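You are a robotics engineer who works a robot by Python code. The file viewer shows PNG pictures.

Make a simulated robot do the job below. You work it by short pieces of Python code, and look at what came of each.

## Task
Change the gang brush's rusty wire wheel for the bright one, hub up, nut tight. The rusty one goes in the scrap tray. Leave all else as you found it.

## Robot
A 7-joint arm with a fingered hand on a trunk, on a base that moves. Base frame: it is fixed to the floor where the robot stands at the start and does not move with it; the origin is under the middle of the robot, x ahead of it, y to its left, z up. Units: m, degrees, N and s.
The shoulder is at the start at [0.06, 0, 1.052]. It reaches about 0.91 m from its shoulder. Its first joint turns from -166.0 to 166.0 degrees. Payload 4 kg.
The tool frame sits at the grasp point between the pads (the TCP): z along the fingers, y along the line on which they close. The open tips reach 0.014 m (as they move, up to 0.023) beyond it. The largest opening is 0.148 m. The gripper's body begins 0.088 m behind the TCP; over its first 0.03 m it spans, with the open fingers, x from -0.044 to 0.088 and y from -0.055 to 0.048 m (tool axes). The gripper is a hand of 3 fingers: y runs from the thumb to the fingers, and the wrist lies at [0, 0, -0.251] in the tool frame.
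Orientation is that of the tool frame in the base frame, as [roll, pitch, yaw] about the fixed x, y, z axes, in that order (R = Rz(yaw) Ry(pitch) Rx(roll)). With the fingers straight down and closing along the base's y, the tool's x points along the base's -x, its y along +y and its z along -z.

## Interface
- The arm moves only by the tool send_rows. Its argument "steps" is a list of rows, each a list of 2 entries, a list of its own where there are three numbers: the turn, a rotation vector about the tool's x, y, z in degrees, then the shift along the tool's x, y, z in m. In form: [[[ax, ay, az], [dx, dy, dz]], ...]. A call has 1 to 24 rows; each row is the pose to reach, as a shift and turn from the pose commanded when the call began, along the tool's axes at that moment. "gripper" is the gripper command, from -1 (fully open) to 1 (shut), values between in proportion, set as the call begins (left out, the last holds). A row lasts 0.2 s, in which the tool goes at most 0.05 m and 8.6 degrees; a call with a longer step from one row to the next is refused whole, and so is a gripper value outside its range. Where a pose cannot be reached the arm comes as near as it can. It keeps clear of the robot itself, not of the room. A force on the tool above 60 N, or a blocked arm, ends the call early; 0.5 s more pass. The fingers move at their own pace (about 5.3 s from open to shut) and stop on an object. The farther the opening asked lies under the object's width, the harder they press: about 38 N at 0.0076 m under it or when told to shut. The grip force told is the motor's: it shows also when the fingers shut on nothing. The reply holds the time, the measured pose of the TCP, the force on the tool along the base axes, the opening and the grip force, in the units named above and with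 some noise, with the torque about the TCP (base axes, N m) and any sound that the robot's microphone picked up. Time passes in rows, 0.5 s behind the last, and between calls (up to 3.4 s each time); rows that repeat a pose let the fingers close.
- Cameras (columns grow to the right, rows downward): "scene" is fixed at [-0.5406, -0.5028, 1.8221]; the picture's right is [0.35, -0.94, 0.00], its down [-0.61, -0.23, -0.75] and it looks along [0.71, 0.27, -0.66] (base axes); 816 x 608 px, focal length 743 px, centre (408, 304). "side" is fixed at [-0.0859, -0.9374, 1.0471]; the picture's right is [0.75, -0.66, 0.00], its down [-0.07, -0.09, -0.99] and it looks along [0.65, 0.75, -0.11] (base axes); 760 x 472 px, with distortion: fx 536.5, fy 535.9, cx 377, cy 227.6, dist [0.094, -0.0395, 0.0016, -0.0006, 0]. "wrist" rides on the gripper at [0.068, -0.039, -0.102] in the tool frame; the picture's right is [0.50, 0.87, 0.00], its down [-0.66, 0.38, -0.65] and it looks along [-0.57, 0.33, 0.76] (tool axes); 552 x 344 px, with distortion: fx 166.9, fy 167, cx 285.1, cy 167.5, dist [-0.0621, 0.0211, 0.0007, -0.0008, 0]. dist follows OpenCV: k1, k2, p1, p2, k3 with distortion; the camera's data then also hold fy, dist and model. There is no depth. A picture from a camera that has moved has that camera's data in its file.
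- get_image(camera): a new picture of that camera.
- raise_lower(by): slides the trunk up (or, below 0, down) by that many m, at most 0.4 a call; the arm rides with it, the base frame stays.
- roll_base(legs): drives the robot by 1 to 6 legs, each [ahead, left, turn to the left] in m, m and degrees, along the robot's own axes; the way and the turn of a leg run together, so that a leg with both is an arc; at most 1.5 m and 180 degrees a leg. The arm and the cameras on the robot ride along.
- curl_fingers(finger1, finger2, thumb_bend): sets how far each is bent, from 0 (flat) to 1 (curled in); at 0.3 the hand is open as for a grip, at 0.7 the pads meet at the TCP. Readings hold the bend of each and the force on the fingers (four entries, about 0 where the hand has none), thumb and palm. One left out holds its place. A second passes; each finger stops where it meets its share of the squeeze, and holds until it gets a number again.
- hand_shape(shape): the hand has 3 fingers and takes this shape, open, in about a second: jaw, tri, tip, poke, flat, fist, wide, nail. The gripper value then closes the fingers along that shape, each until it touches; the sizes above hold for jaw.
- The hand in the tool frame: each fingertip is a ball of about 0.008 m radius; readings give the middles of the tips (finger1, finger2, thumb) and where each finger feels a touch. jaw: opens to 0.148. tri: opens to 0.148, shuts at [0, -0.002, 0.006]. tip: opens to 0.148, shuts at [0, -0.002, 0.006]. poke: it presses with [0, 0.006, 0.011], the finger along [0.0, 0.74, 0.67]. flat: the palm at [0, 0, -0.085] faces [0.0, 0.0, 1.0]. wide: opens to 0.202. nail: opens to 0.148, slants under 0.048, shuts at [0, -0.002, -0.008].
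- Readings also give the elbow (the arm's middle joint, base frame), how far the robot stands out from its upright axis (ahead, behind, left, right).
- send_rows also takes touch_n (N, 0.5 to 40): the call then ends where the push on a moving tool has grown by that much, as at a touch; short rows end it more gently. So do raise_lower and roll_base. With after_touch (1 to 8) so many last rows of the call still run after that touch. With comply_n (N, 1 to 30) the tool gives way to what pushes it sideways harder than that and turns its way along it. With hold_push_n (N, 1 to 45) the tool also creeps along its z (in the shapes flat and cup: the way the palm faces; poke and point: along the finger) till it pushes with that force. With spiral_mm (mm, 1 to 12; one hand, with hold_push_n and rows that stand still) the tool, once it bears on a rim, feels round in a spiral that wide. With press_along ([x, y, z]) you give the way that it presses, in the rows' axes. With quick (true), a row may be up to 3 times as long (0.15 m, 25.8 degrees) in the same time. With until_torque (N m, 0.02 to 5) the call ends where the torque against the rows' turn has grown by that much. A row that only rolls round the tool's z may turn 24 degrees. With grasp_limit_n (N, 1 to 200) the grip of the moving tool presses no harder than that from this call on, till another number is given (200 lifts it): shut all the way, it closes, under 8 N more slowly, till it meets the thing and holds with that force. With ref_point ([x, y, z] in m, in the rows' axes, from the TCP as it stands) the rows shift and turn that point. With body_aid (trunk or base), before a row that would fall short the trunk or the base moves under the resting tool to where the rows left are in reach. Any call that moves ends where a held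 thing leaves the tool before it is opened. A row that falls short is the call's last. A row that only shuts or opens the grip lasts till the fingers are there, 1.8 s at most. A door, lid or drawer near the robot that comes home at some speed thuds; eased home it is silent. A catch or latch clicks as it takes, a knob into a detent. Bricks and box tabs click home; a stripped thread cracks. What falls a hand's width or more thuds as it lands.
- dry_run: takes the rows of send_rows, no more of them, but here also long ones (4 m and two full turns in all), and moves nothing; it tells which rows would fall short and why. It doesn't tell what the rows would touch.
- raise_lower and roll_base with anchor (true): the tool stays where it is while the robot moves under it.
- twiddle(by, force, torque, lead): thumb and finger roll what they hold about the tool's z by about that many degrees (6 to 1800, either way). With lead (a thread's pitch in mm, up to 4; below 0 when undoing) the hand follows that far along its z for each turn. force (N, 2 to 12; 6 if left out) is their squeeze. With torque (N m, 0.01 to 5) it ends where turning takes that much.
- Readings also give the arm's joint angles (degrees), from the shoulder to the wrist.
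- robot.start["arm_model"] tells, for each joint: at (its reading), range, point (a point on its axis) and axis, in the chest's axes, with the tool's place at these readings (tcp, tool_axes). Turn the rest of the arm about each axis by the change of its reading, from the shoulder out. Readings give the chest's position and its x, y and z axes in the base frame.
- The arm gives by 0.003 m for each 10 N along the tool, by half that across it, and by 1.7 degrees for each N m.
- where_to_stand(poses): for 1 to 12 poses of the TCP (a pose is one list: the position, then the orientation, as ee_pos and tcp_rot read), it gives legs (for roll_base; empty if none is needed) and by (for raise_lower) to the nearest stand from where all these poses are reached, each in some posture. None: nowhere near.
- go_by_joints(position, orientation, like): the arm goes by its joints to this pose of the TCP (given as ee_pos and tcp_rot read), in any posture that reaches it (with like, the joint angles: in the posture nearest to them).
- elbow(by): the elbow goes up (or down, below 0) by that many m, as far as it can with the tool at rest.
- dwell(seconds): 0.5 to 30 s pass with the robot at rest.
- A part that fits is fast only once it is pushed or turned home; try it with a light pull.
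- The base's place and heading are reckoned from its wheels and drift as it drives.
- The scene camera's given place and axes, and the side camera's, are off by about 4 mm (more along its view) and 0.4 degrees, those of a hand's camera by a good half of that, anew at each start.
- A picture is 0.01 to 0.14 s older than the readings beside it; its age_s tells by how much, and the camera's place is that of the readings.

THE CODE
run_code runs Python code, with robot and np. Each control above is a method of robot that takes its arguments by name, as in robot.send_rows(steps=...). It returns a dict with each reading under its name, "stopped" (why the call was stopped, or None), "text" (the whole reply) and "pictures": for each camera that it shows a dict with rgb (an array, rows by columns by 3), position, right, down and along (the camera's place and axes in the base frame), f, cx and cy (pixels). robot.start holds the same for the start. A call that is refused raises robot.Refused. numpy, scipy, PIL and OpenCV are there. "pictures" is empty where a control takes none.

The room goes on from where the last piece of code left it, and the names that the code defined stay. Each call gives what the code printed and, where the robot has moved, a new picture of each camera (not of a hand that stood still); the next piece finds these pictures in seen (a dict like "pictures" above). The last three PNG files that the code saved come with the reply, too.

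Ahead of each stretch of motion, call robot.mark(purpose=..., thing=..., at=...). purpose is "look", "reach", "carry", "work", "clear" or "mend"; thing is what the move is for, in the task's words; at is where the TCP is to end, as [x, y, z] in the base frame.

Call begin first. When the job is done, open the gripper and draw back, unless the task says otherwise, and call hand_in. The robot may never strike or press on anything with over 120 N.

Request:
begin()

```text
The code runs in /workdir/runs/start0.
t: 0.0
ee_pos: [0.0343, -0.3945, 1.1252]
tcp_rot: [-179.9, -0.1, 180.0]
wrist_force: [0.0, 0.0, -0.5]
ft_torque: [-0.02, -0.02, 0.0]
gripper_width: 0.148
finger_force: 0.1
shape: jaw
bend: [0.3, 0.3, 0.3]
finger forces: [0.0, 0.2, 0.1, 0.0, 0.1, 0.0]
fingertips: [[0.0715, 0.0411, 0.0059], [-0.0707, 0.0415, 0.0059], [0.0001, -0.082, 0.0063]]
joint angles: [-21.0, -33.2, -83.8, 92.1, -33.1, 91.5, -152.6]
elbow: [-0.0977, -0.1002, 1.3386]
trunk travel left (down, up): [-0.487, 0.103]
robot x, y, heading: [0.0031, -0.001, -0.2]
stands out: [0.261, 0.285, 0.375, 0.486]
chest position: [0.0009, 0.0002, 1.0519]
chest axes: [[1.0, 0.0, 0.0001], [0.0, 1.0, 0.0], [-0.0001, 0.0, 1.0]]
at 0 s; pictures: scene, wrist, side
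```

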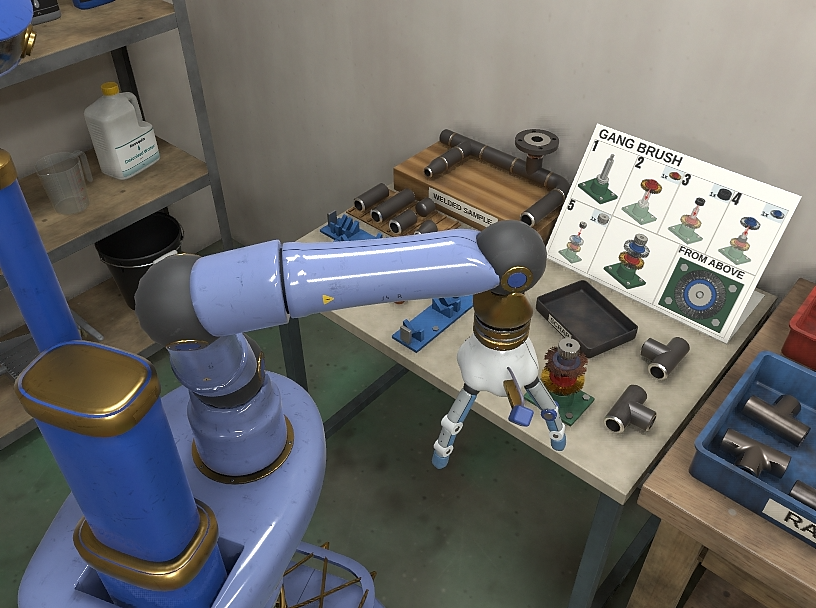

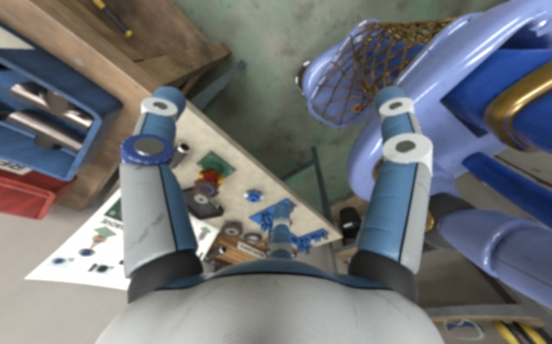

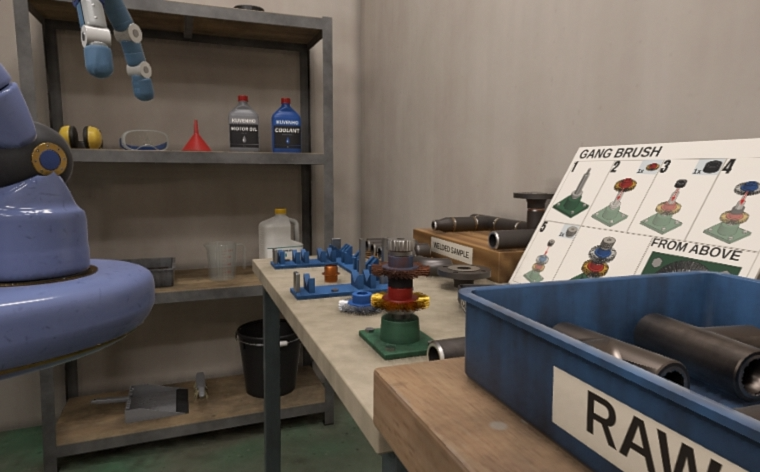

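```python
from PIL import Image
import cv2
print(robot.start.keys())
print(robot.start['arm_model'])
P=robot.start['pictures']
for k,v in P.items():
    print(k,{a:(b if a!='rgb' else b.shape) for a,b in v.items()})
def crop(img,box,s,name):
    im=Image.fromarray(np.asarray(img).astype(np.uint8)).crop(box)
    im=im.resize((im.width*s,im.height*s),Image.BICUBIC); im.save(name)
crop(P['scene']['rgb'],(540,110,810,350),4,'a.png')
crop(P['scene']['rgb'],(510,270,700,450),5,'b.png')
crop(P['side']['rgb'],(310,220,490,370),6,'c.png')
```

```text
dict_keys(['stopped', 'text', 't', 'ee_pos', 'tcp_rot', 'wrist_force', 'ft_torque', 'gripper_width', 'finger_force', 'shape', 'bend', 'finger forces', 'fingertips', 'joint angles', 'elbow', 'trunk travel left (down, up)', 'robot x, y, heading', 'stands out', 'chest position', 'chest axes', 'pictures', 'arm_model'])
{'at': [-20.98, -33.22, -83.75, 92.13, -33.05, 91.5, -152.62], 'range': [[-164.0, 164.0], [-84.0, 118.0], [-147.0, 147.0], [2.0, 147.0], [-164.0, 164.0], [-115.0, 115.0], [-172.0, 172.0]], 'point': [[0.0601, 0.0, -0.1617], [0.0601, 0.0, 0.0002], [0.0085, -0.0198, 0.0847], [-0.096, -0.0987, 0.284], [-0.0665, -0.1989, 0.3175], [0.0346, -0.3941, 0.3238], [0.0346, -0.3943, 0.2538]], 'axis': [[-0.0001, 0.0, -1.0], [-0.358, 0.9337, 0.0], [-0.5115, -0.1961, 0.8366], [0.7376, 0.3993, 0.5445], [0.4595, -0.8877, 0.0285], [0.8881, 0.4597, -0.0008], [0.0004, -0.0024, -1.0]], 'slides': [False, False, False, False, False, False, False], 'tcp': [0.0347, -0.3947, 0.0731], 'tool_axes': [[-1.0, 0.0001, -0.0004], [0.0001, 1.0, -0.0024], [0.0004, -0.0024, -1.0]]}
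scene {'position': array([-0.5406, -0.5028,  1.8221]), 'right': array([ 0.3524, -0.9358,  0.    ]), 'down': array([-0.6142, -0.2313, -0.7545]), 'along': array([ 0.7061,  0.2659, -0.6563]), 'f': 742.7, 'cx': 408.0, 'cy': 304.0, 'age_s': 0.041, 'rgb': (608, 816, 3)}
wrist {'position': array([-0.033 , -0.4353,  1.2276]), 'right': array([-0.4998,  0.8661, -0.0019]), 'down': array([0.6559, 0.3799, 0.6524]), 'along': array([ 0.5658,  0.3247, -0.7579]), 'f': 166.9, 'cx': 285.1, 'cy': 167.5, 'fy': 167.0, 'dist': array([-0.0621,  0.0211,  0.0007, -0.0008,  0.    ]), 'model': 'radial', 'age_s': 0.036, 'rgb': (344, 552, 3)}
side {'position': array([-0.0859, -0.9374,  1.0471]), 'right': array([ 0.7547, -0.6561,  0.    ]), 'down': array([-0.0745, -0.0857, -0.9935]), 'along': array([ 0.6518,  0.7498, -0.1136]), 'f': 536.5, 'cx': 377.0, 'cy': 227.6, 'fy': 535.9, 'dist': array([ 0.094 , -0.0395,  0.0016, -0.0006,  0.    ]), 'model': 'radial', 'age_s': 0.033, 'rgb': (472, 760, 3)}
at 0 s; pictures: a.png, b.png, c.png
```

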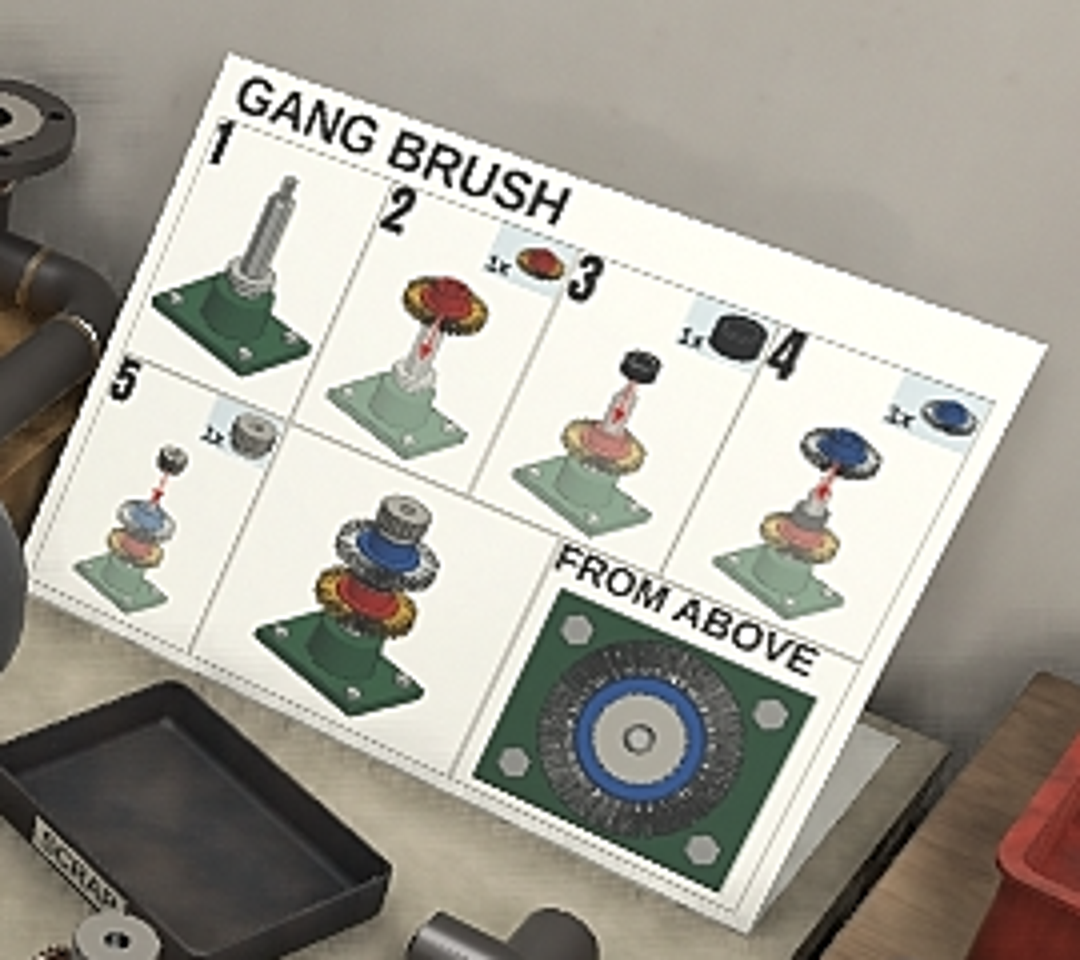

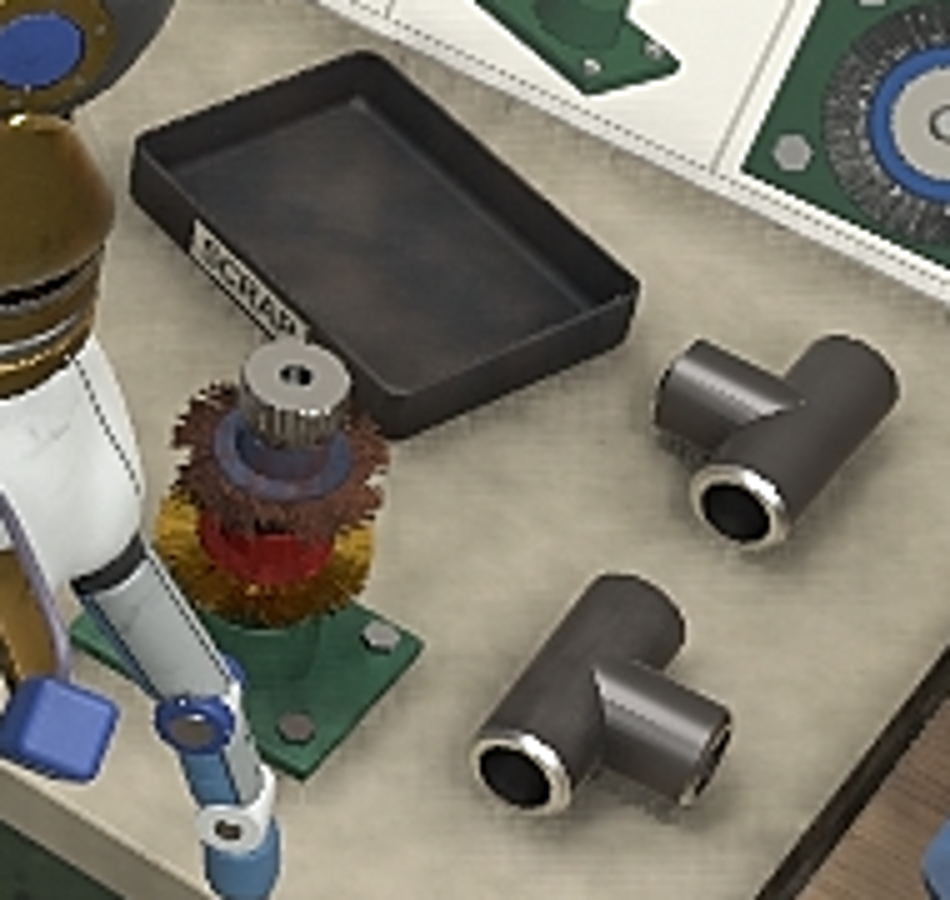

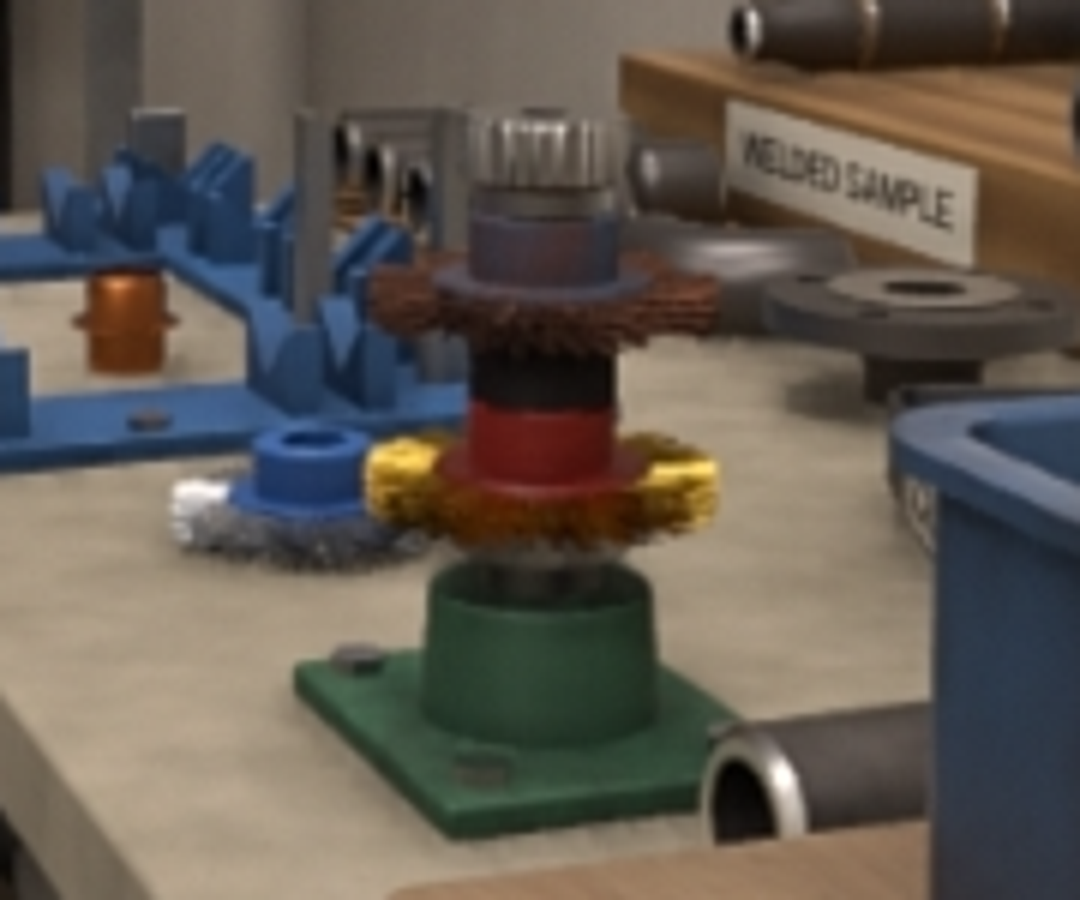

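```python
from scipy.spatial.transform import Rotation as Rot
def getp(cam):
    r=robot.get_image(camera=cam); return r['pictures'][cam], r
def avg(cam,n=8):
    a=[];
    for i in range(n):
        p,r=getp(cam); a.append(np.asarray(p['rgb']).astype(float))
    p=dict(p); p['rgb']=np.mean(a,0); p['r']=r
    return p
def Kof(p): return np.array([[p['f'],0,p['cx']],[0,p.get('fy',p['f']),p['cy']],[0,0,1.]]), np.array(p.get('dist',np.zeros(5)),float)
def Rof(p): return np.array([p['right'],p['down'],p['along']],float)
def ray(p,u,v):
    K,D=Kof(p)
    x=cv2.undistortPointsIter(np.array([[[u,v]]],float),K,D,None,None,(3,50,1e-9))[0,0]
    d=Rof(p).T@np.array([x[0],x[1],1.]); return np.array(p['position'],float), d/np.linalg.norm(d)
def proj(p,X):
    K,D=Kof(p); X=np.atleast_2d(X).astype(float)
    c=(X-np.array(p['position']))@Rof(p).T
    return cv2.projectPoints(c,np.zeros(3),np.zeros(3),K,D)[0][:,0,:]
def tri(*obs):
    A=np.zeros((3,3));b=np.zeros(3);rs=[]
    for p,u,v in obs:
        o,d=ray(p,u,v);M=np.eye(3)-np.outer(d,d);A+=M;b+=M@o;rs.append((o,d,M))
    X=np.linalg.solve(A,b); return X,[float(np.linalg.norm(M@(X-o))) for o,d,M in rs]
def onz(p,u,v,z):
    o,d=ray(p,u,v); return o+d*(z-o[2])/d[2]
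S0=avg('scene');D0=avg('side');W0=avg('wrist')
print(S0['r']['t'],W0['r']['t'])
np.set_printoptions(precision=4,suppress=True)
print('nut top',tri((S0,510+296/5-.5,270+375/5-.5),(D0,310+546/6-.5,220+113/6-.5)))
print('plate corner',tri((S0,510+303/5-.5,270+768/5-.5),(D0,310+452/6-.5,220+812/6-.5)))
print('plate corner2',tri((S0,510+73/5-.5,270+632/5-.5),(D0,310+296/6-.5,220+665/6-.5)))
print('bolt',tri((S0,510+296/5-.5,270+726/5-.5),(D0,310+482/6-.5,220+760/6-.5)))
crop(S0['rgb'],(530,325,610,435),9,'a.png')
crop(D0['rgb'],(330,230,450,365),8,'b.png')
crop(W0['rgb'],(160,130,330,260),6,'c.png')
```

```text
Traceback (most recent call last):
  File "code2", line 29, in <module>
    print(S0['r']['t'],W0['r']['t'])
          ~~~~~~~^^^^^
KeyError: 't'
at 0 s; pictures: none, as the robot has not moved
```

```python
print(S0['r'].keys(),S0['r']['text'])
np.set_printoptions(precision=4,suppress=True)
print('nut top',tri((S0,510+296/5-.5,270+375/5-.5),(D0,310+546/6-.5,220+113/6-.5)))
print('plate corner',tri((S0,510+303/5-.5,270+768/5-.5),(D0,310+452/6-.5,220+812/6-.5)))
print('plate corner2',tri((S0,510+73/5-.5,270+632/5-.5),(D0,310+296/6-.5,220+665/6-.5)))
print('bolt',tri((S0,510+296/5-.5,270+726/5-.5),(D0,310+482/6-.5,220+760/6-.5)))
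crop(S0['rgb'],(530,325,610,435),9,'a.png')
crop(D0['rgb'],(330,230,450,365),8,'b.png')
crop(W0['rgb'],(160,130,330,260),6,'c.png')
```

```text
dict_keys(['stopped', 'text', 'taken', 'pictures']) taken
nut top (array([ 0.3886, -0.4392,  0.9553]), [0.0011548871368435112, 0.0011548871368435973])
plate corner (array([ 0.3358, -0.4703,  0.8227]), [0.003015850165503347, 0.0030158501655031438])
plate corner2 (array([ 0.3674, -0.3811,  0.8251]), [0.002588856169819946, 0.0025888561698198605])
bolt (array([ 0.3488, -0.4645,  0.8287]), [0.0026428571207708367, 0.0026428571207707794])
at 0 s; pictures: a.png, b.png, c.png
```

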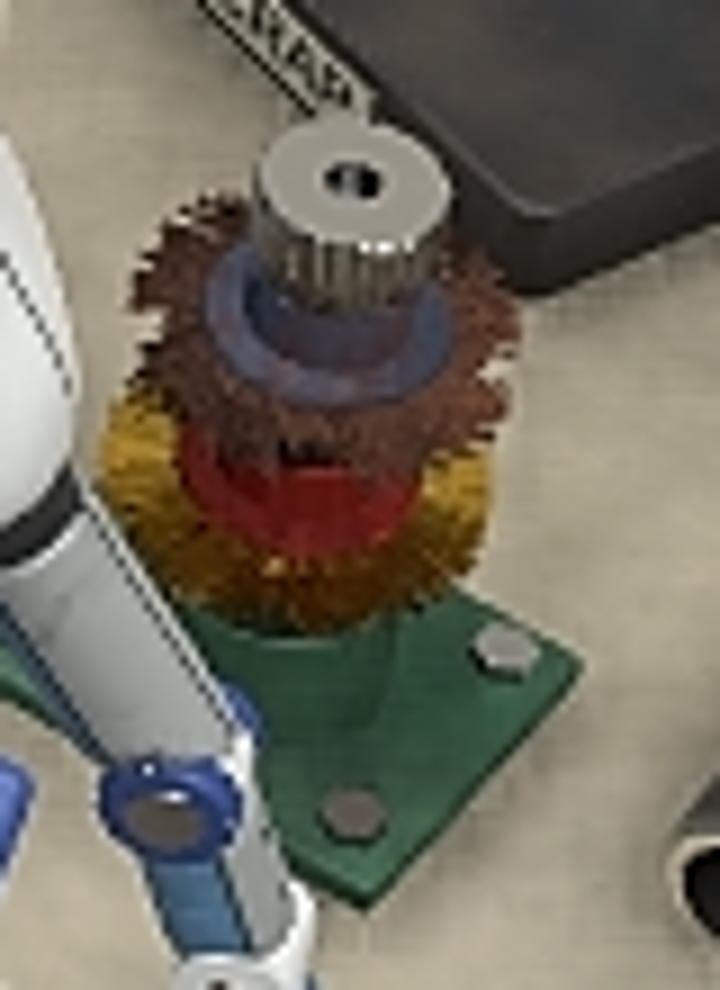

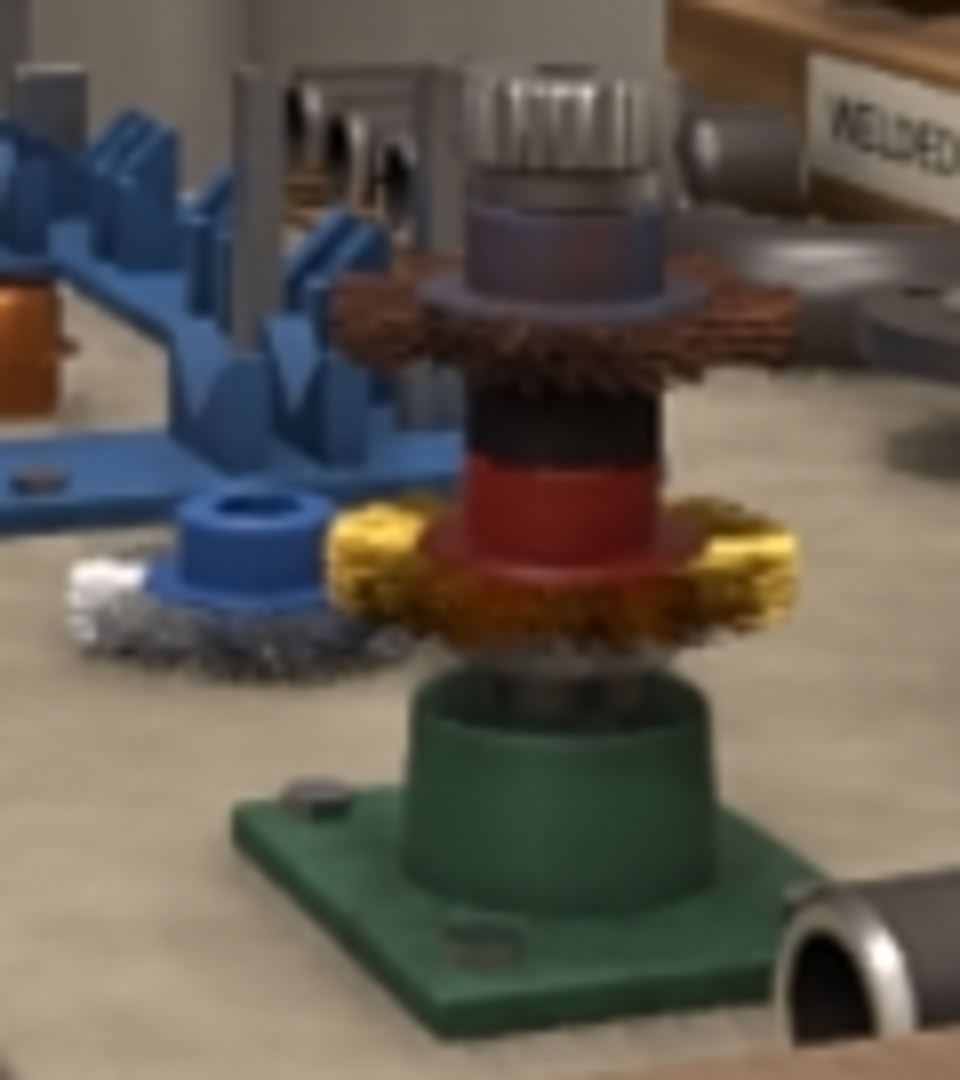

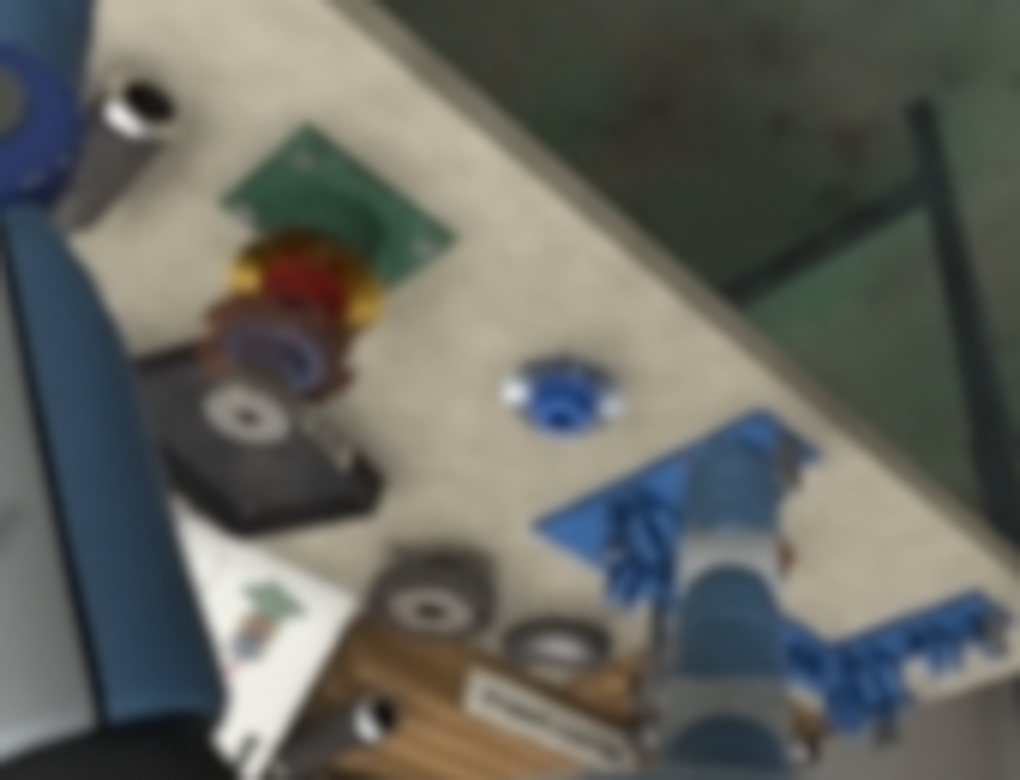

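```python
print('nut 3cam',tri((S0,530+352/9-.5,325+180/9-.5),(D0,330+566/8-.5,230+70/8-.5),(W0,160+246/6-.5,130+415/6-.5)))
print('bright top',tri((D0,330+259/8-.5,230+505/8-.5),(W0,160+559/6-.5,130+417/6-.5)))
print('plate c1',tri((S0,530+365/9-.5,325+893/9-.5),(D0,330+442/8-.5,230+1003/8-.5),(W0,160+307/6-.5,130+125/6-.5)))
for u,v in [(135,140),(365,48),(640,285),(400,400)]:
    print('tray rim',onz(S0,510+u/5-.5,270+v/5-.5,0.84))
for u,v in [(133,192),(632,335),(395,440)]:
    print('tray foot',onz(S0,510+u/5-.5,270+v/5-.5,0.815))
last=robot.start
def Rm(rpy): return Rot.from_euler('xyz',rpy,degrees=True).as_matrix()
RD=Rm([180,0,180])
def show(r):
    print({k:r[k] for k in ['stopped','t','ee_pos','tcp_rot','wrist_force','ft_torque','gripper_width','finger_force','finger forces','fingertips','joint angles'] if k in r})
def gv(w): return float(np.clip(1-2*w/0.148,-1,1))
def path_rows(pts,R0,R1=None,step=0.045,blend=0.03,nmin=3):
    pts=[np.array(p,float) for p in pts]
    dense=[pts[0]]
    for i in range(1,len(pts)-1):
        a,b,c=pts[i-1],pts[i],pts[i+1]
        bl=blend[i-1] if hasattr(blend,'__len__') else blend
        r1=min(bl,np.linalg.norm(a-b)*(0.5 if i>1 else 1));r2=min(bl,np.linalg.norm(c-b)*(0.5 if i<len(pts)-2 else 1))
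        p=b+(a-b)/np.linalg.norm(a-b)*r1;q=b+(c-b)/np.linalg.norm(c-b)*r2
        for t in np.linspace(0,1,15): dense.append((1-t)**2*p+2*t*(1-t)*b+t*t*q)
    dense.append(pts[-1]);dense=np.array(dense)
    s=np.r_[0,np.cumsum(np.linalg.norm(np.diff(dense,axis=0),axis=1)+1e-9)]
    rv=np.zeros(3) if R1 is None else Rot.from_matrix(R0.T@R1).as_rotvec(degrees=True)
    n=int(min(24,max(nmin,np.ceil(1.5*s[-1]/step),np.ceil(1.5*np.linalg.norm(rv)/8))))
    rows=[]
    for k in range(1,n+1):
        t=k/n;e=3*t*t-2*t**3
        p=np.array([np.interp(e*s[-1],s,dense[:,j]) for j in range(3)])
        rows.append([(rv*e).tolist(),(R0.T@(p-pts[0])).tolist()])
    return rows
R0=Rm(last['tcp_rot'])
rows=path_rows([last['ee_pos'],[0.389,-0.439,1.06],[0.389,-0.439,0.99]],R0,RD,blend=0.06)
print(len(rows)); print(robot.dry_run(steps=rows))
print(robot.where_to_stand(poses=[[0.389,-0.439,0.95,180,0,180],[0.42,-0.27,0.84,180,0,180],[0.57,-0.39,0.85,180,0,180]])['text'])
```

```text
nut 3cam (array([ 0.3798, -0.448 ,  0.9571]), [0.009837729127194975, 0.0011913856148021186, 0.00971857647019706])
bright top (array([ 0.4366, -0.2997,  0.85  ]), [0.00046477121066404095, 0.00046477121066415143])
plate c1 (array([ 0.3246, -0.4795,  0.8276]), [0.010364961786252845, 0.0018306195660670768, 0.00916996545573122])
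tray rim [ 0.6271 -0.3425  0.84  ]
tray rim [ 0.7193 -0.4191  0.84  ]
tray rim [ 0.611  -0.5466  0.84  ]
tray rim [ 0.5143 -0.4706  0.84  ]
tray foot [ 0.6242 -0.3453  0.815 ]
tray foot [ 0.6097 -0.5486  0.815 ]
tray foot [ 0.5187 -0.4719  0.815 ]
14
{'stopped': None, 'text': 'every row is in reach\nfingertips at the last pose, as now bent (base frame): [[0.319, -0.398, 0.985], [0.461, -0.398, 0.985], [0.39, -0.521, 0.985]]', 'every row is in reach': '', 'fingertips at the last pose, as now bent (base frame)': [[0.319, -0.398, 0.985], [0.461, -0.398, 0.985], [0.39, -0.521, 0.985]], 'pictures': {}}
legs: [[0.075, -0.075, 0.0]]
by: 0.0
at 0 s; pictures: scene, wrist, side
```

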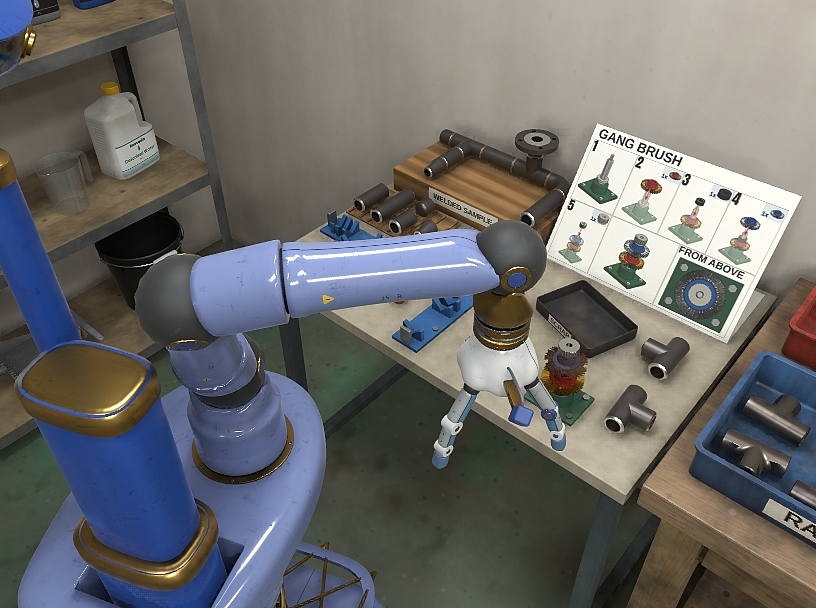

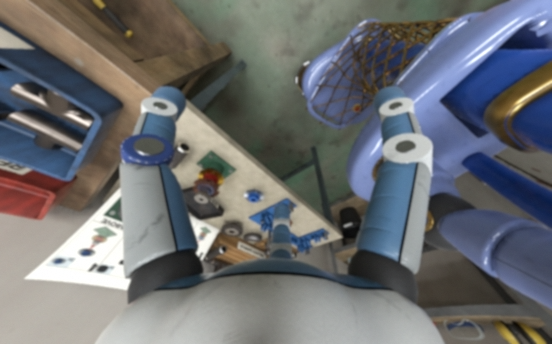

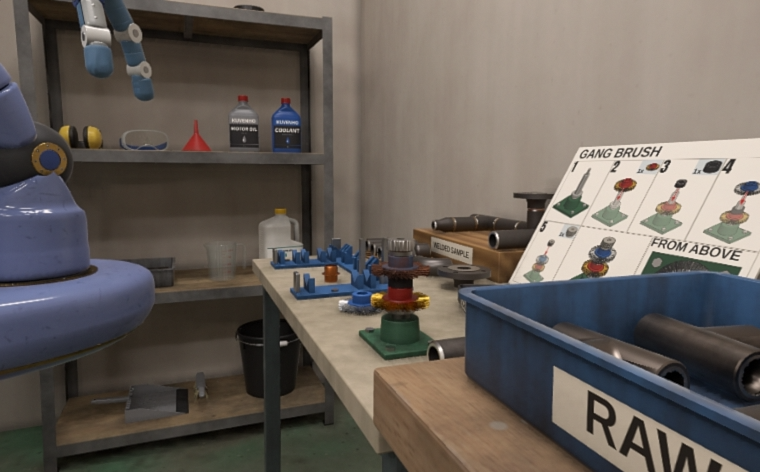

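```python
a=onz(S0,622,503,0.82);b=onz(S0,310,318,0.82);print(a,b, onz(D0,253,260,0.82))
n=np.cross(b-a,[0,0,1]);n/=np.linalg.norm(n);print('edge normal',n,'dist',n@a)
print('leg',onz(S0,300,440,0.0),onz(S0,372,590,0.1))
for nm,(u,v) in dict(p1=(597,124),p2=(802,196)).items(): print(nm,ray(S0,u,v))
print('poster TL',tri((S0,597,124),(D0,579,147)))
print('poster BR',onz(S0,727,343,0.82),'BL',onz(S0,545,256,0.82))
print(robot.where_to_stand(poses=[[0.385,-0.444,0.95,180,0,180],[0.385,-0.444,1.02,180,0,180],[0.437,-0.30,0.85,180,0,180],[0.61,-0.45,0.86,180,0,180],[0.61,-0.45,0.93,180,0,180]])['text'])
p0=np.array(last['ee_pos'])
for tilt in [0,5,8,10,12,15]:
  for tgt in ([0.61,-0.45,0.86],[0.59,-0.44,0.86]):
    d=np.array(tgt)-[0.06,0,0];d[2]=0;d/=np.linalg.norm(d)
    R1=Rot.from_rotvec(np.cross(d,[0,0,1])*np.radians(tilt)).as_matrix()@RD
    rv=Rot.from_matrix(R0.T@R1).as_rotvec(degrees=True)
    print(tilt,tgt,R1[:,2],robot.dry_run(steps=[[rv.tolist(),(R0.T@(np.array(tgt)-p0)).tolist()]])['text'].split('\nfingertips')[0])
crop(S0['rgb'],(420,330,590,480),6,'a.png')
crop(D0['rgb'],(60,0,180,120),8,'b.png')
crop(W0['rgb'],(0,0,552,344),2,'c.png')
tips=np.array(last['fingertips'])@R0.T+p0
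print(proj(S0,tips),proj(D0,tips),proj(W0,tips))
```

```text
[ 0.2101 -0.5795  0.82  ] [0.4279 0.0726 0.82  ] [0.5353 0.2364 0.82  ]
edge normal [ 0.9485 -0.3168  0.    ] dist 0.3828329726856809
leg [0.7034 0.322  0.    ] [ 0.2824 -0.0987  0.1   ]
p1 (array([-0.5406, -0.5028,  1.8221]), array([ 0.8912,  0.0791, -0.4467]))
p2 (array([-0.5406, -0.5028,  1.8221]), array([ 0.8607, -0.1725, -0.4789]))
poster TL (array([ 0.9373, -0.3731,  1.083 ]), [0.0019663383242499283, 0.0019663383242500007])
poster BR [ 0.6477 -0.7162  0.82  ] BL [ 0.7968 -0.3243  0.82  ]
legs: [[0.15, -0.15, 0.0]]
by: 0.1
0 [0.61, -0.45, 0.86] [ 0.  0. -1.] would fall short: row 1 (row 1: the arm is stretched; short by 0.071 m and 0.0 degrees; no clear posture reaches the last pose from here; it does with the base 0.071 m ahead and -0.071 to the left; it does with the tool turned by [-21.0, -21.0, 0.0] degrees about the base axes; with body_aid the robot looks for a place from which the rows are in reach)
0 [0.59, -0.44, 0.86] [ 0.  0. -1.] would fall short: row 1 (row 1: the arm is stretched; short by 0.039 m and 0.0 degrees; no clear posture reaches the last pose from here; it does with the base 0.071 m ahead and -0.071 to the left; it does with the tool turned by [-30.0, 0.0, 0.0] degrees about the base axes; with body_aid the robot looks for a place from which the rows are in reach)
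5 [0.61, -0.45, 0.86] [ 0.0675 -0.0552 -0.9962] would fall short: row 1 (row 1: the arm is stretched; short by 0.037 m and 0.0 degrees; no clear posture reaches the last pose from here; it does with the base 0.1 m ahead and 0.0 to the left; it does with the tool turned by [0.0, -30.0, 2.0] degrees about the base axes; with body_aid the robot looks for a place from which the rows are in reach)
5 [0.59, -0.44, 0.86] [ 0.0671 -0.0557 -0.9962] would fall short: row 1 (row 1: the arm is stretched; short by 0.008 m and 0.0 degrees; no clear posture reaches the last pose from here; it does with the base 0.1 m ahead and 0.0 to the left; it does with the tool turned by [-11.0, -11.0, 0.0] degrees about the base axes; with body_aid the robot looks for a place from which the rows are in reach)
8 [0.61, -0.45, 0.86] [ 0.1077 -0.0881 -0.9903] would fall short: row 1 (row 1: the arm is stretched; short by 0.021 m and 0.0 degrees; no clear posture reaches the last pose from here; it does with the base 0.1 m ahead and 0.0 to the left; it does with the tool turned by [-11.0, -11.0, 0.0] degrees about the base axes; with body_aid the robot looks for a place from which the rows are in reach)
8 [0.59, -0.44, 0.86] [ 0.1071 -0.0889 -0.9903] every row is in reach
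10 [0.61, -0.45, 0.86] [ 0.1344 -0.11   -0.9848] would fall short: row 1 (row 1: the arm is stretched; short by 0.008 m and 0.0 degrees; no clear posture reaches the last pose from here; it does with the base 0.1 m ahead and 0.0 to the left; it does with the tool turned by [-11.0, -11.0, 0.0] degrees about the base axes; with body_aid the robot looks for a place from which the rows are in reach)
10 [0.59, -0.44, 0.86] [ 0.1336 -0.1109 -0.9848] every row is in reach
12 [0.61, -0.45, 0.86] [ 0.1609 -0.1317 -0.9781] every row is in reach
12 [0.59, -0.44, 0.86] [ 0.16   -0.1328 -0.9781] every row is in reach
15 [0.61, -0.45, 0.86] [ 0.2003 -0.1639 -0.9659] every row is in reach
15 [0.59, -0.44, 0.86] [ 0.1991 -0.1653 -0.9659] every row is in reach
[[440.6051 465.7318]
 [475.7723 381.0151]
 [559.1746 449.5557]] [[-43.6805  76.034 ]
 [140.5544  93.8172]
 [ 96.1282  69.0739]] [[396.3144 103.2924]
 [287.3207 212.8476]
 [180.2447 103.1925]]
at 0 s; pictures: scene, wrist, side, a.png, b.png, c.png
```

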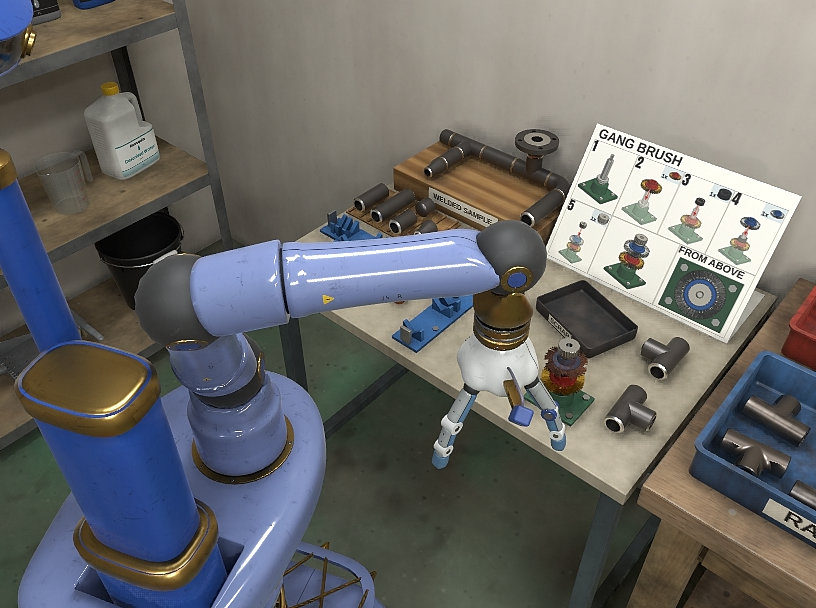

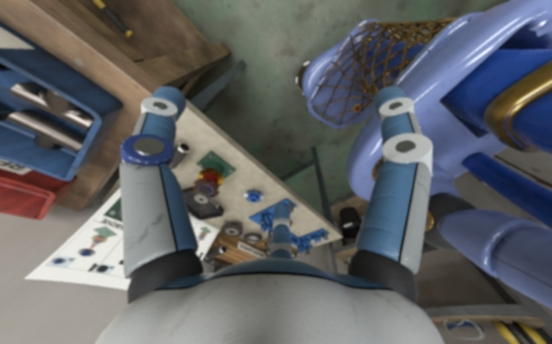

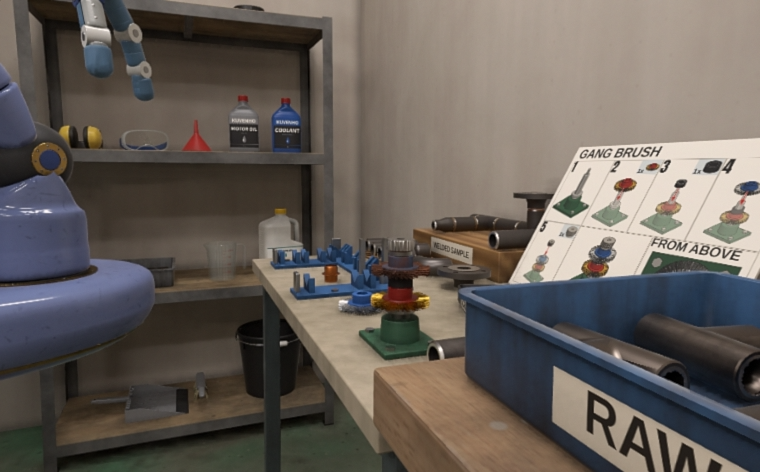

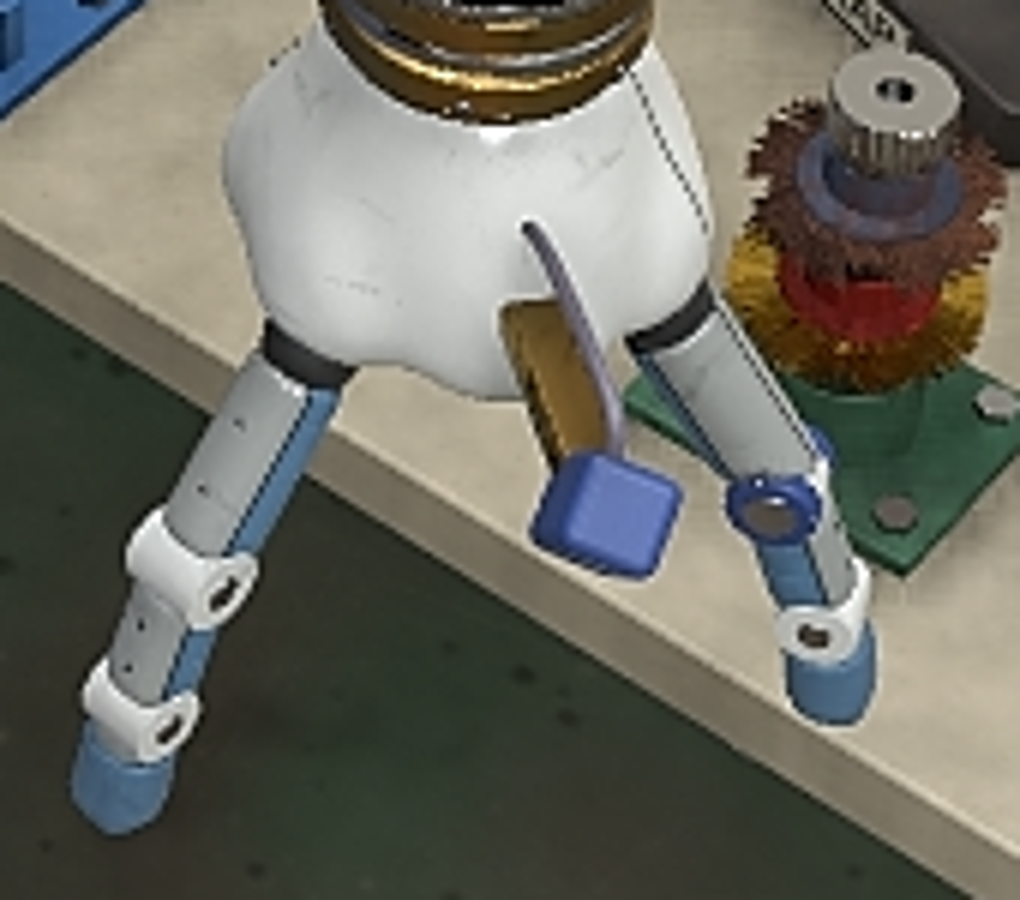

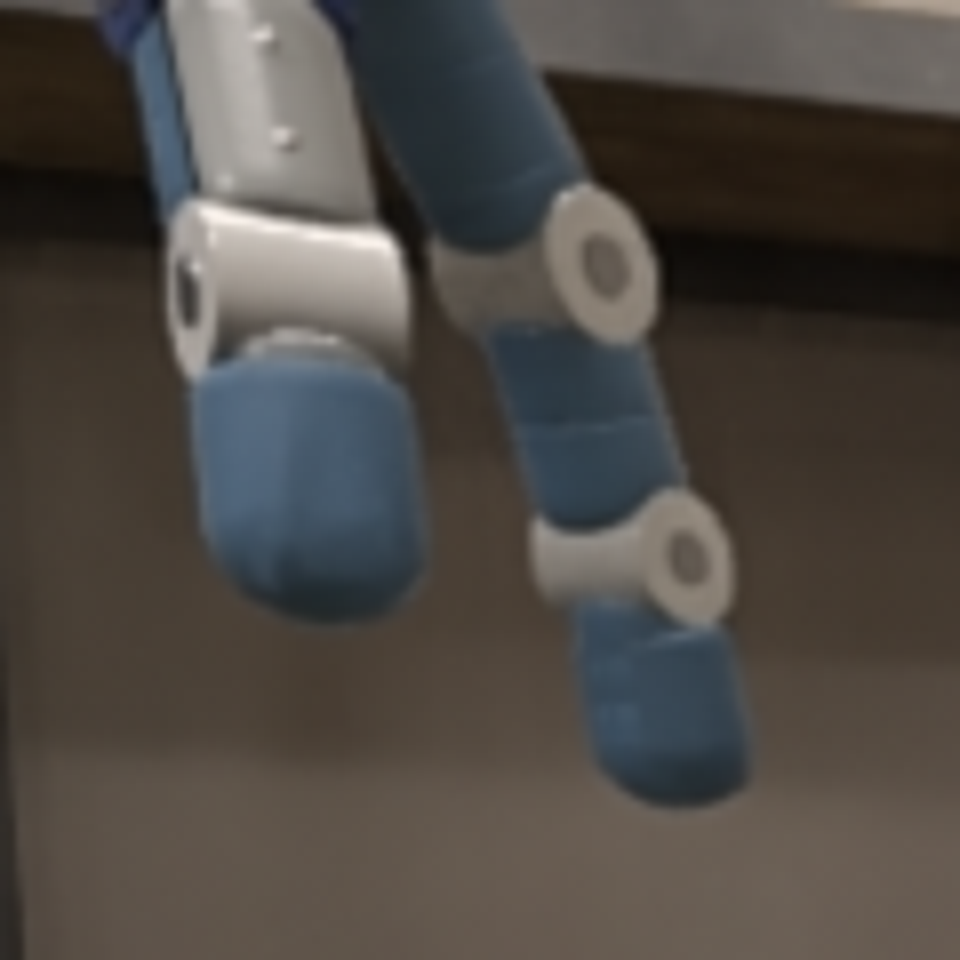

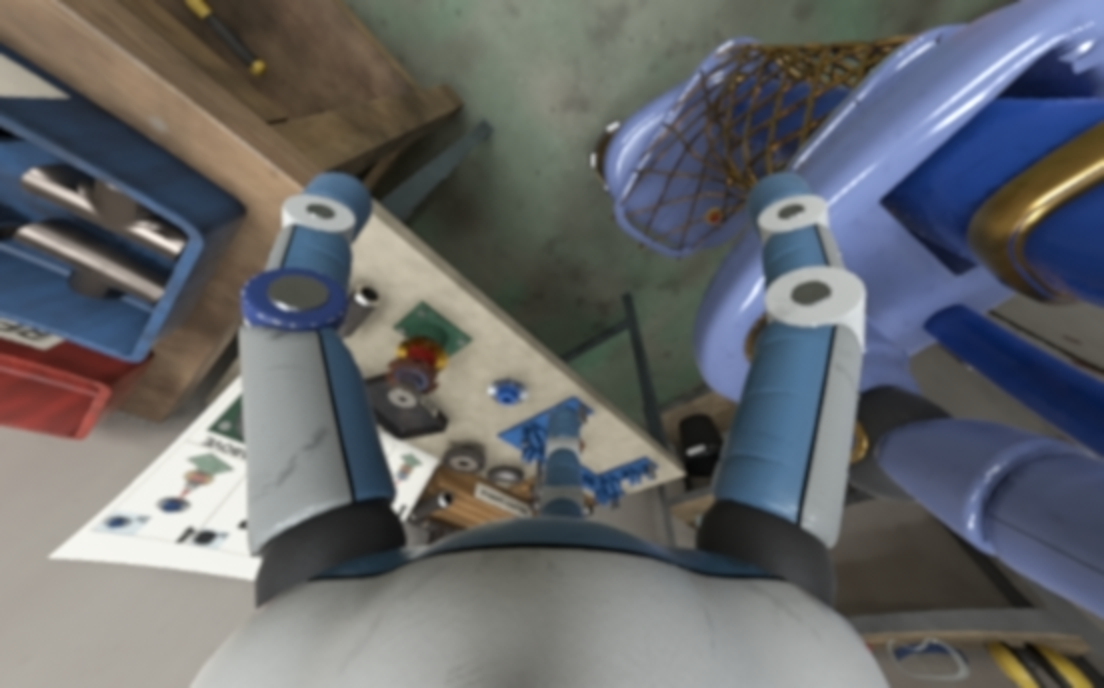

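```python
print(tri((S0,568.6+1.2,344.5+5.4),(D0,400.25-2.9,238.25+2.5)))
LOG=[]
def send(rows,**k):
    global last
    r=robot.send_rows(steps=rows,**k); last=r; LOG.append({a:b for a,b in r.items() if a!='pictures'}); print(r['text']); return r
cmd_p=np.array([0.0347,-0.3945,1.1251]); cmd_R=Rm(last['tcp_rot'])
def go(pts,R1=None,blend=0.03,step=0.045,nmin=3,hold=0,**k):
    global cmd_p,cmd_R
    rows=path_rows([cmd_p]+list(pts),cmd_R,R1,step=step,blend=blend,nmin=nmin)
    rows=rows+[rows[-1]]*hold
    r=send(rows,**k)
    if R1 is not None: cmd_R=R1
    cmd_p=np.array(pts[-1],float) if not r['stopped'] else np.array(r['ee_pos'])
    return r
robot.mark(purpose='reach',thing='nut',at=[0.381,-0.444,0.958])
r=robot.hand_shape(shape='tip'); show(r)
go([[0.381,-0.444,1.06],[0.381,-0.444,0.99]],RD,blend=0.07,gripper=gv(0.064))
```

```text
(array([ 0.3789, -0.4434,  0.9533]), [0.00093763872263545, 0.0009376387226354971])
{'stopped': None, 't': 0.9, 'ee_pos': [0.0343, -0.3945, 1.1252], 'tcp_rot': [-179.9, -0.1, 180.0], 'wrist_force': [0.0, 0.6, 0.4], 'ft_torque': [-0.01, -0.02, 0.01], 'gripper_width': 0.148, 'finger_force': 0.1, 'finger forces': [0.1, 0.1, 0.1, 0.0, 0.0, 0.0], 'fingertips': [[0.0715, 0.0411, 0.0059], [-0.0707, 0.0415, 0.0059], [0.0001, -0.082, 0.0063]], 'joint angles': [-21.0, -33.2, -83.8, 92.1, -33.1, 91.5, -152.6]}
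t: 4.3
ee_pos: [0.3795, -0.4447, 0.9902]
tcp_rot: [-179.9, -0.1, 180.0]
wrist_force: [0.9, 0.5, -0.1]
ft_torque: [-0.01, 0.0, 0.01]
gripper_width: 0.0639
finger_force: 0.0
shape: tip
bend: [0.53, 0.53, 0.52]
finger forces: [0.0, 0.0, 0.0, 0.0, 0.0, 0.0]
fingertips: [[0.0332, 0.0196, 0.006], [-0.0339, 0.0201, 0.0059], [0.0004, -0.0396, 0.0057]]
joint angles: [-92.2, -51.7, -114.0, 71.4, -46.3, 83.9, -117.3]
elbow: [0.1054, -0.2749, 1.2501]
joints allow a turn about the tool's z of: [300.0, -60.0]
trunk travel left (down, up): [-0.487, 0.103]
robot x, y, heading: [0.0031, -0.001, -0.2]
stands out: [0.449, 0.285, 0.374, 0.521]
chest position: [0.0011, 0.0001, 1.0523]
chest axes: [[1.0, 0.0, -0.0001], [0.0, 1.0, 0.0001], [0.0001, -0.0001, 1.0]]
at 4 s; pictures: scene, wrist, side
```

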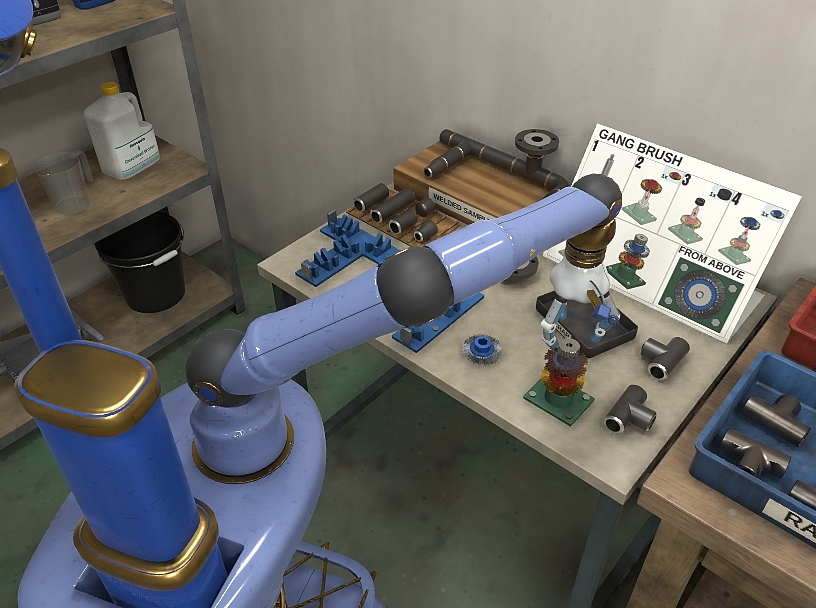

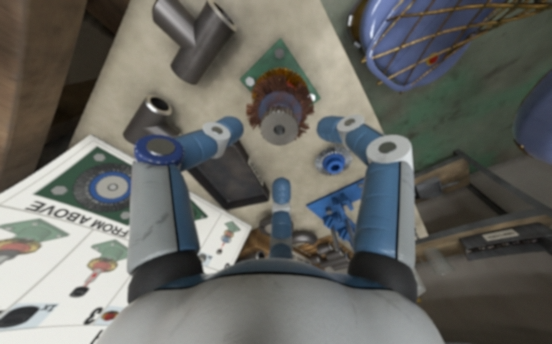

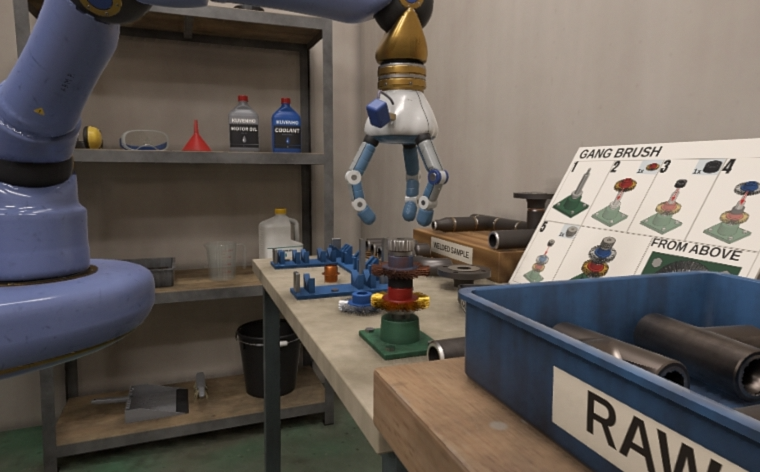

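```python
from PIL import ImageDraw
def tipsW(r): return np.array(r['fingertips'])@Rm(r['tcp_rot']).T+np.array(r['ee_pos'])
def circ(c,r,n=48,R=np.eye(3)):
    a=np.linspace(0,2*np.pi,n+1); return np.array(c)+np.c_[r*np.cos(a),r*np.sin(a),0*a]@R.T
def view(p,box,s,name,pts=(),curves=(),balls=(),gamma=1.0):
    a=255*(np.asarray(p['rgb'])/255.)**gamma
    im=Image.fromarray(a.astype(np.uint8)).crop(box); im=im.resize((im.width*s,im.height*s),Image.BICUBIC)
    d=ImageDraw.Draw(im); f=lambda uv:((uv[0]+.5-box[0])*s,(uv[1]+.5-box[1])*s)
    for X in pts:
        x,y=f(proj(p,X)[0]); d.line([x-6,y,x+6,y],fill='red'); d.line([x,y-6,x,y+6],fill='red')
    for C in curves: d.line([f(uv) for uv in proj(p,C)],fill='lime')
    for X,r in balls:
        v=np.array(X)-p['position'];v/=np.linalg.norm(v);e=np.cross(v,[0.1,0.2,1]);e/=np.linalg.norm(e)
        d.line([f(uv) for uv in proj(p,circ(X,r,R=np.c_[e,np.cross(v,e),v]))],fill='yellow')
    im.save(name)
S1=avg('scene');D1=avg('side');W1=avg('wrist');r1=dict(last)
T=tipsW(last);B=[(t,0.008) for t in T]
N=np.array([0.379,-0.4434,0.9533])
view(S1,(525,290,625,390),10,'a.png',pts=[N],curves=[circ(N,0.018)],balls=B)
view(D1,(340,170,460,290),8,'b.png',pts=[N],curves=[circ(N,0.018)],balls=B)
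view(W1,(200,60,360,220),6,'c.png',pts=[N],curves=[circ(N,0.018)],balls=B)
print(W1['position'],Rof(W1))
```

```text
[ 0.3126 -0.4837  1.0916] [[-0.5001  0.866  -0.0027]
 [ 0.6546  0.3801  0.6535]
 [ 0.5669  0.3251 -0.7568]]
at 4 s; pictures: a.png, b.png, c.png
```

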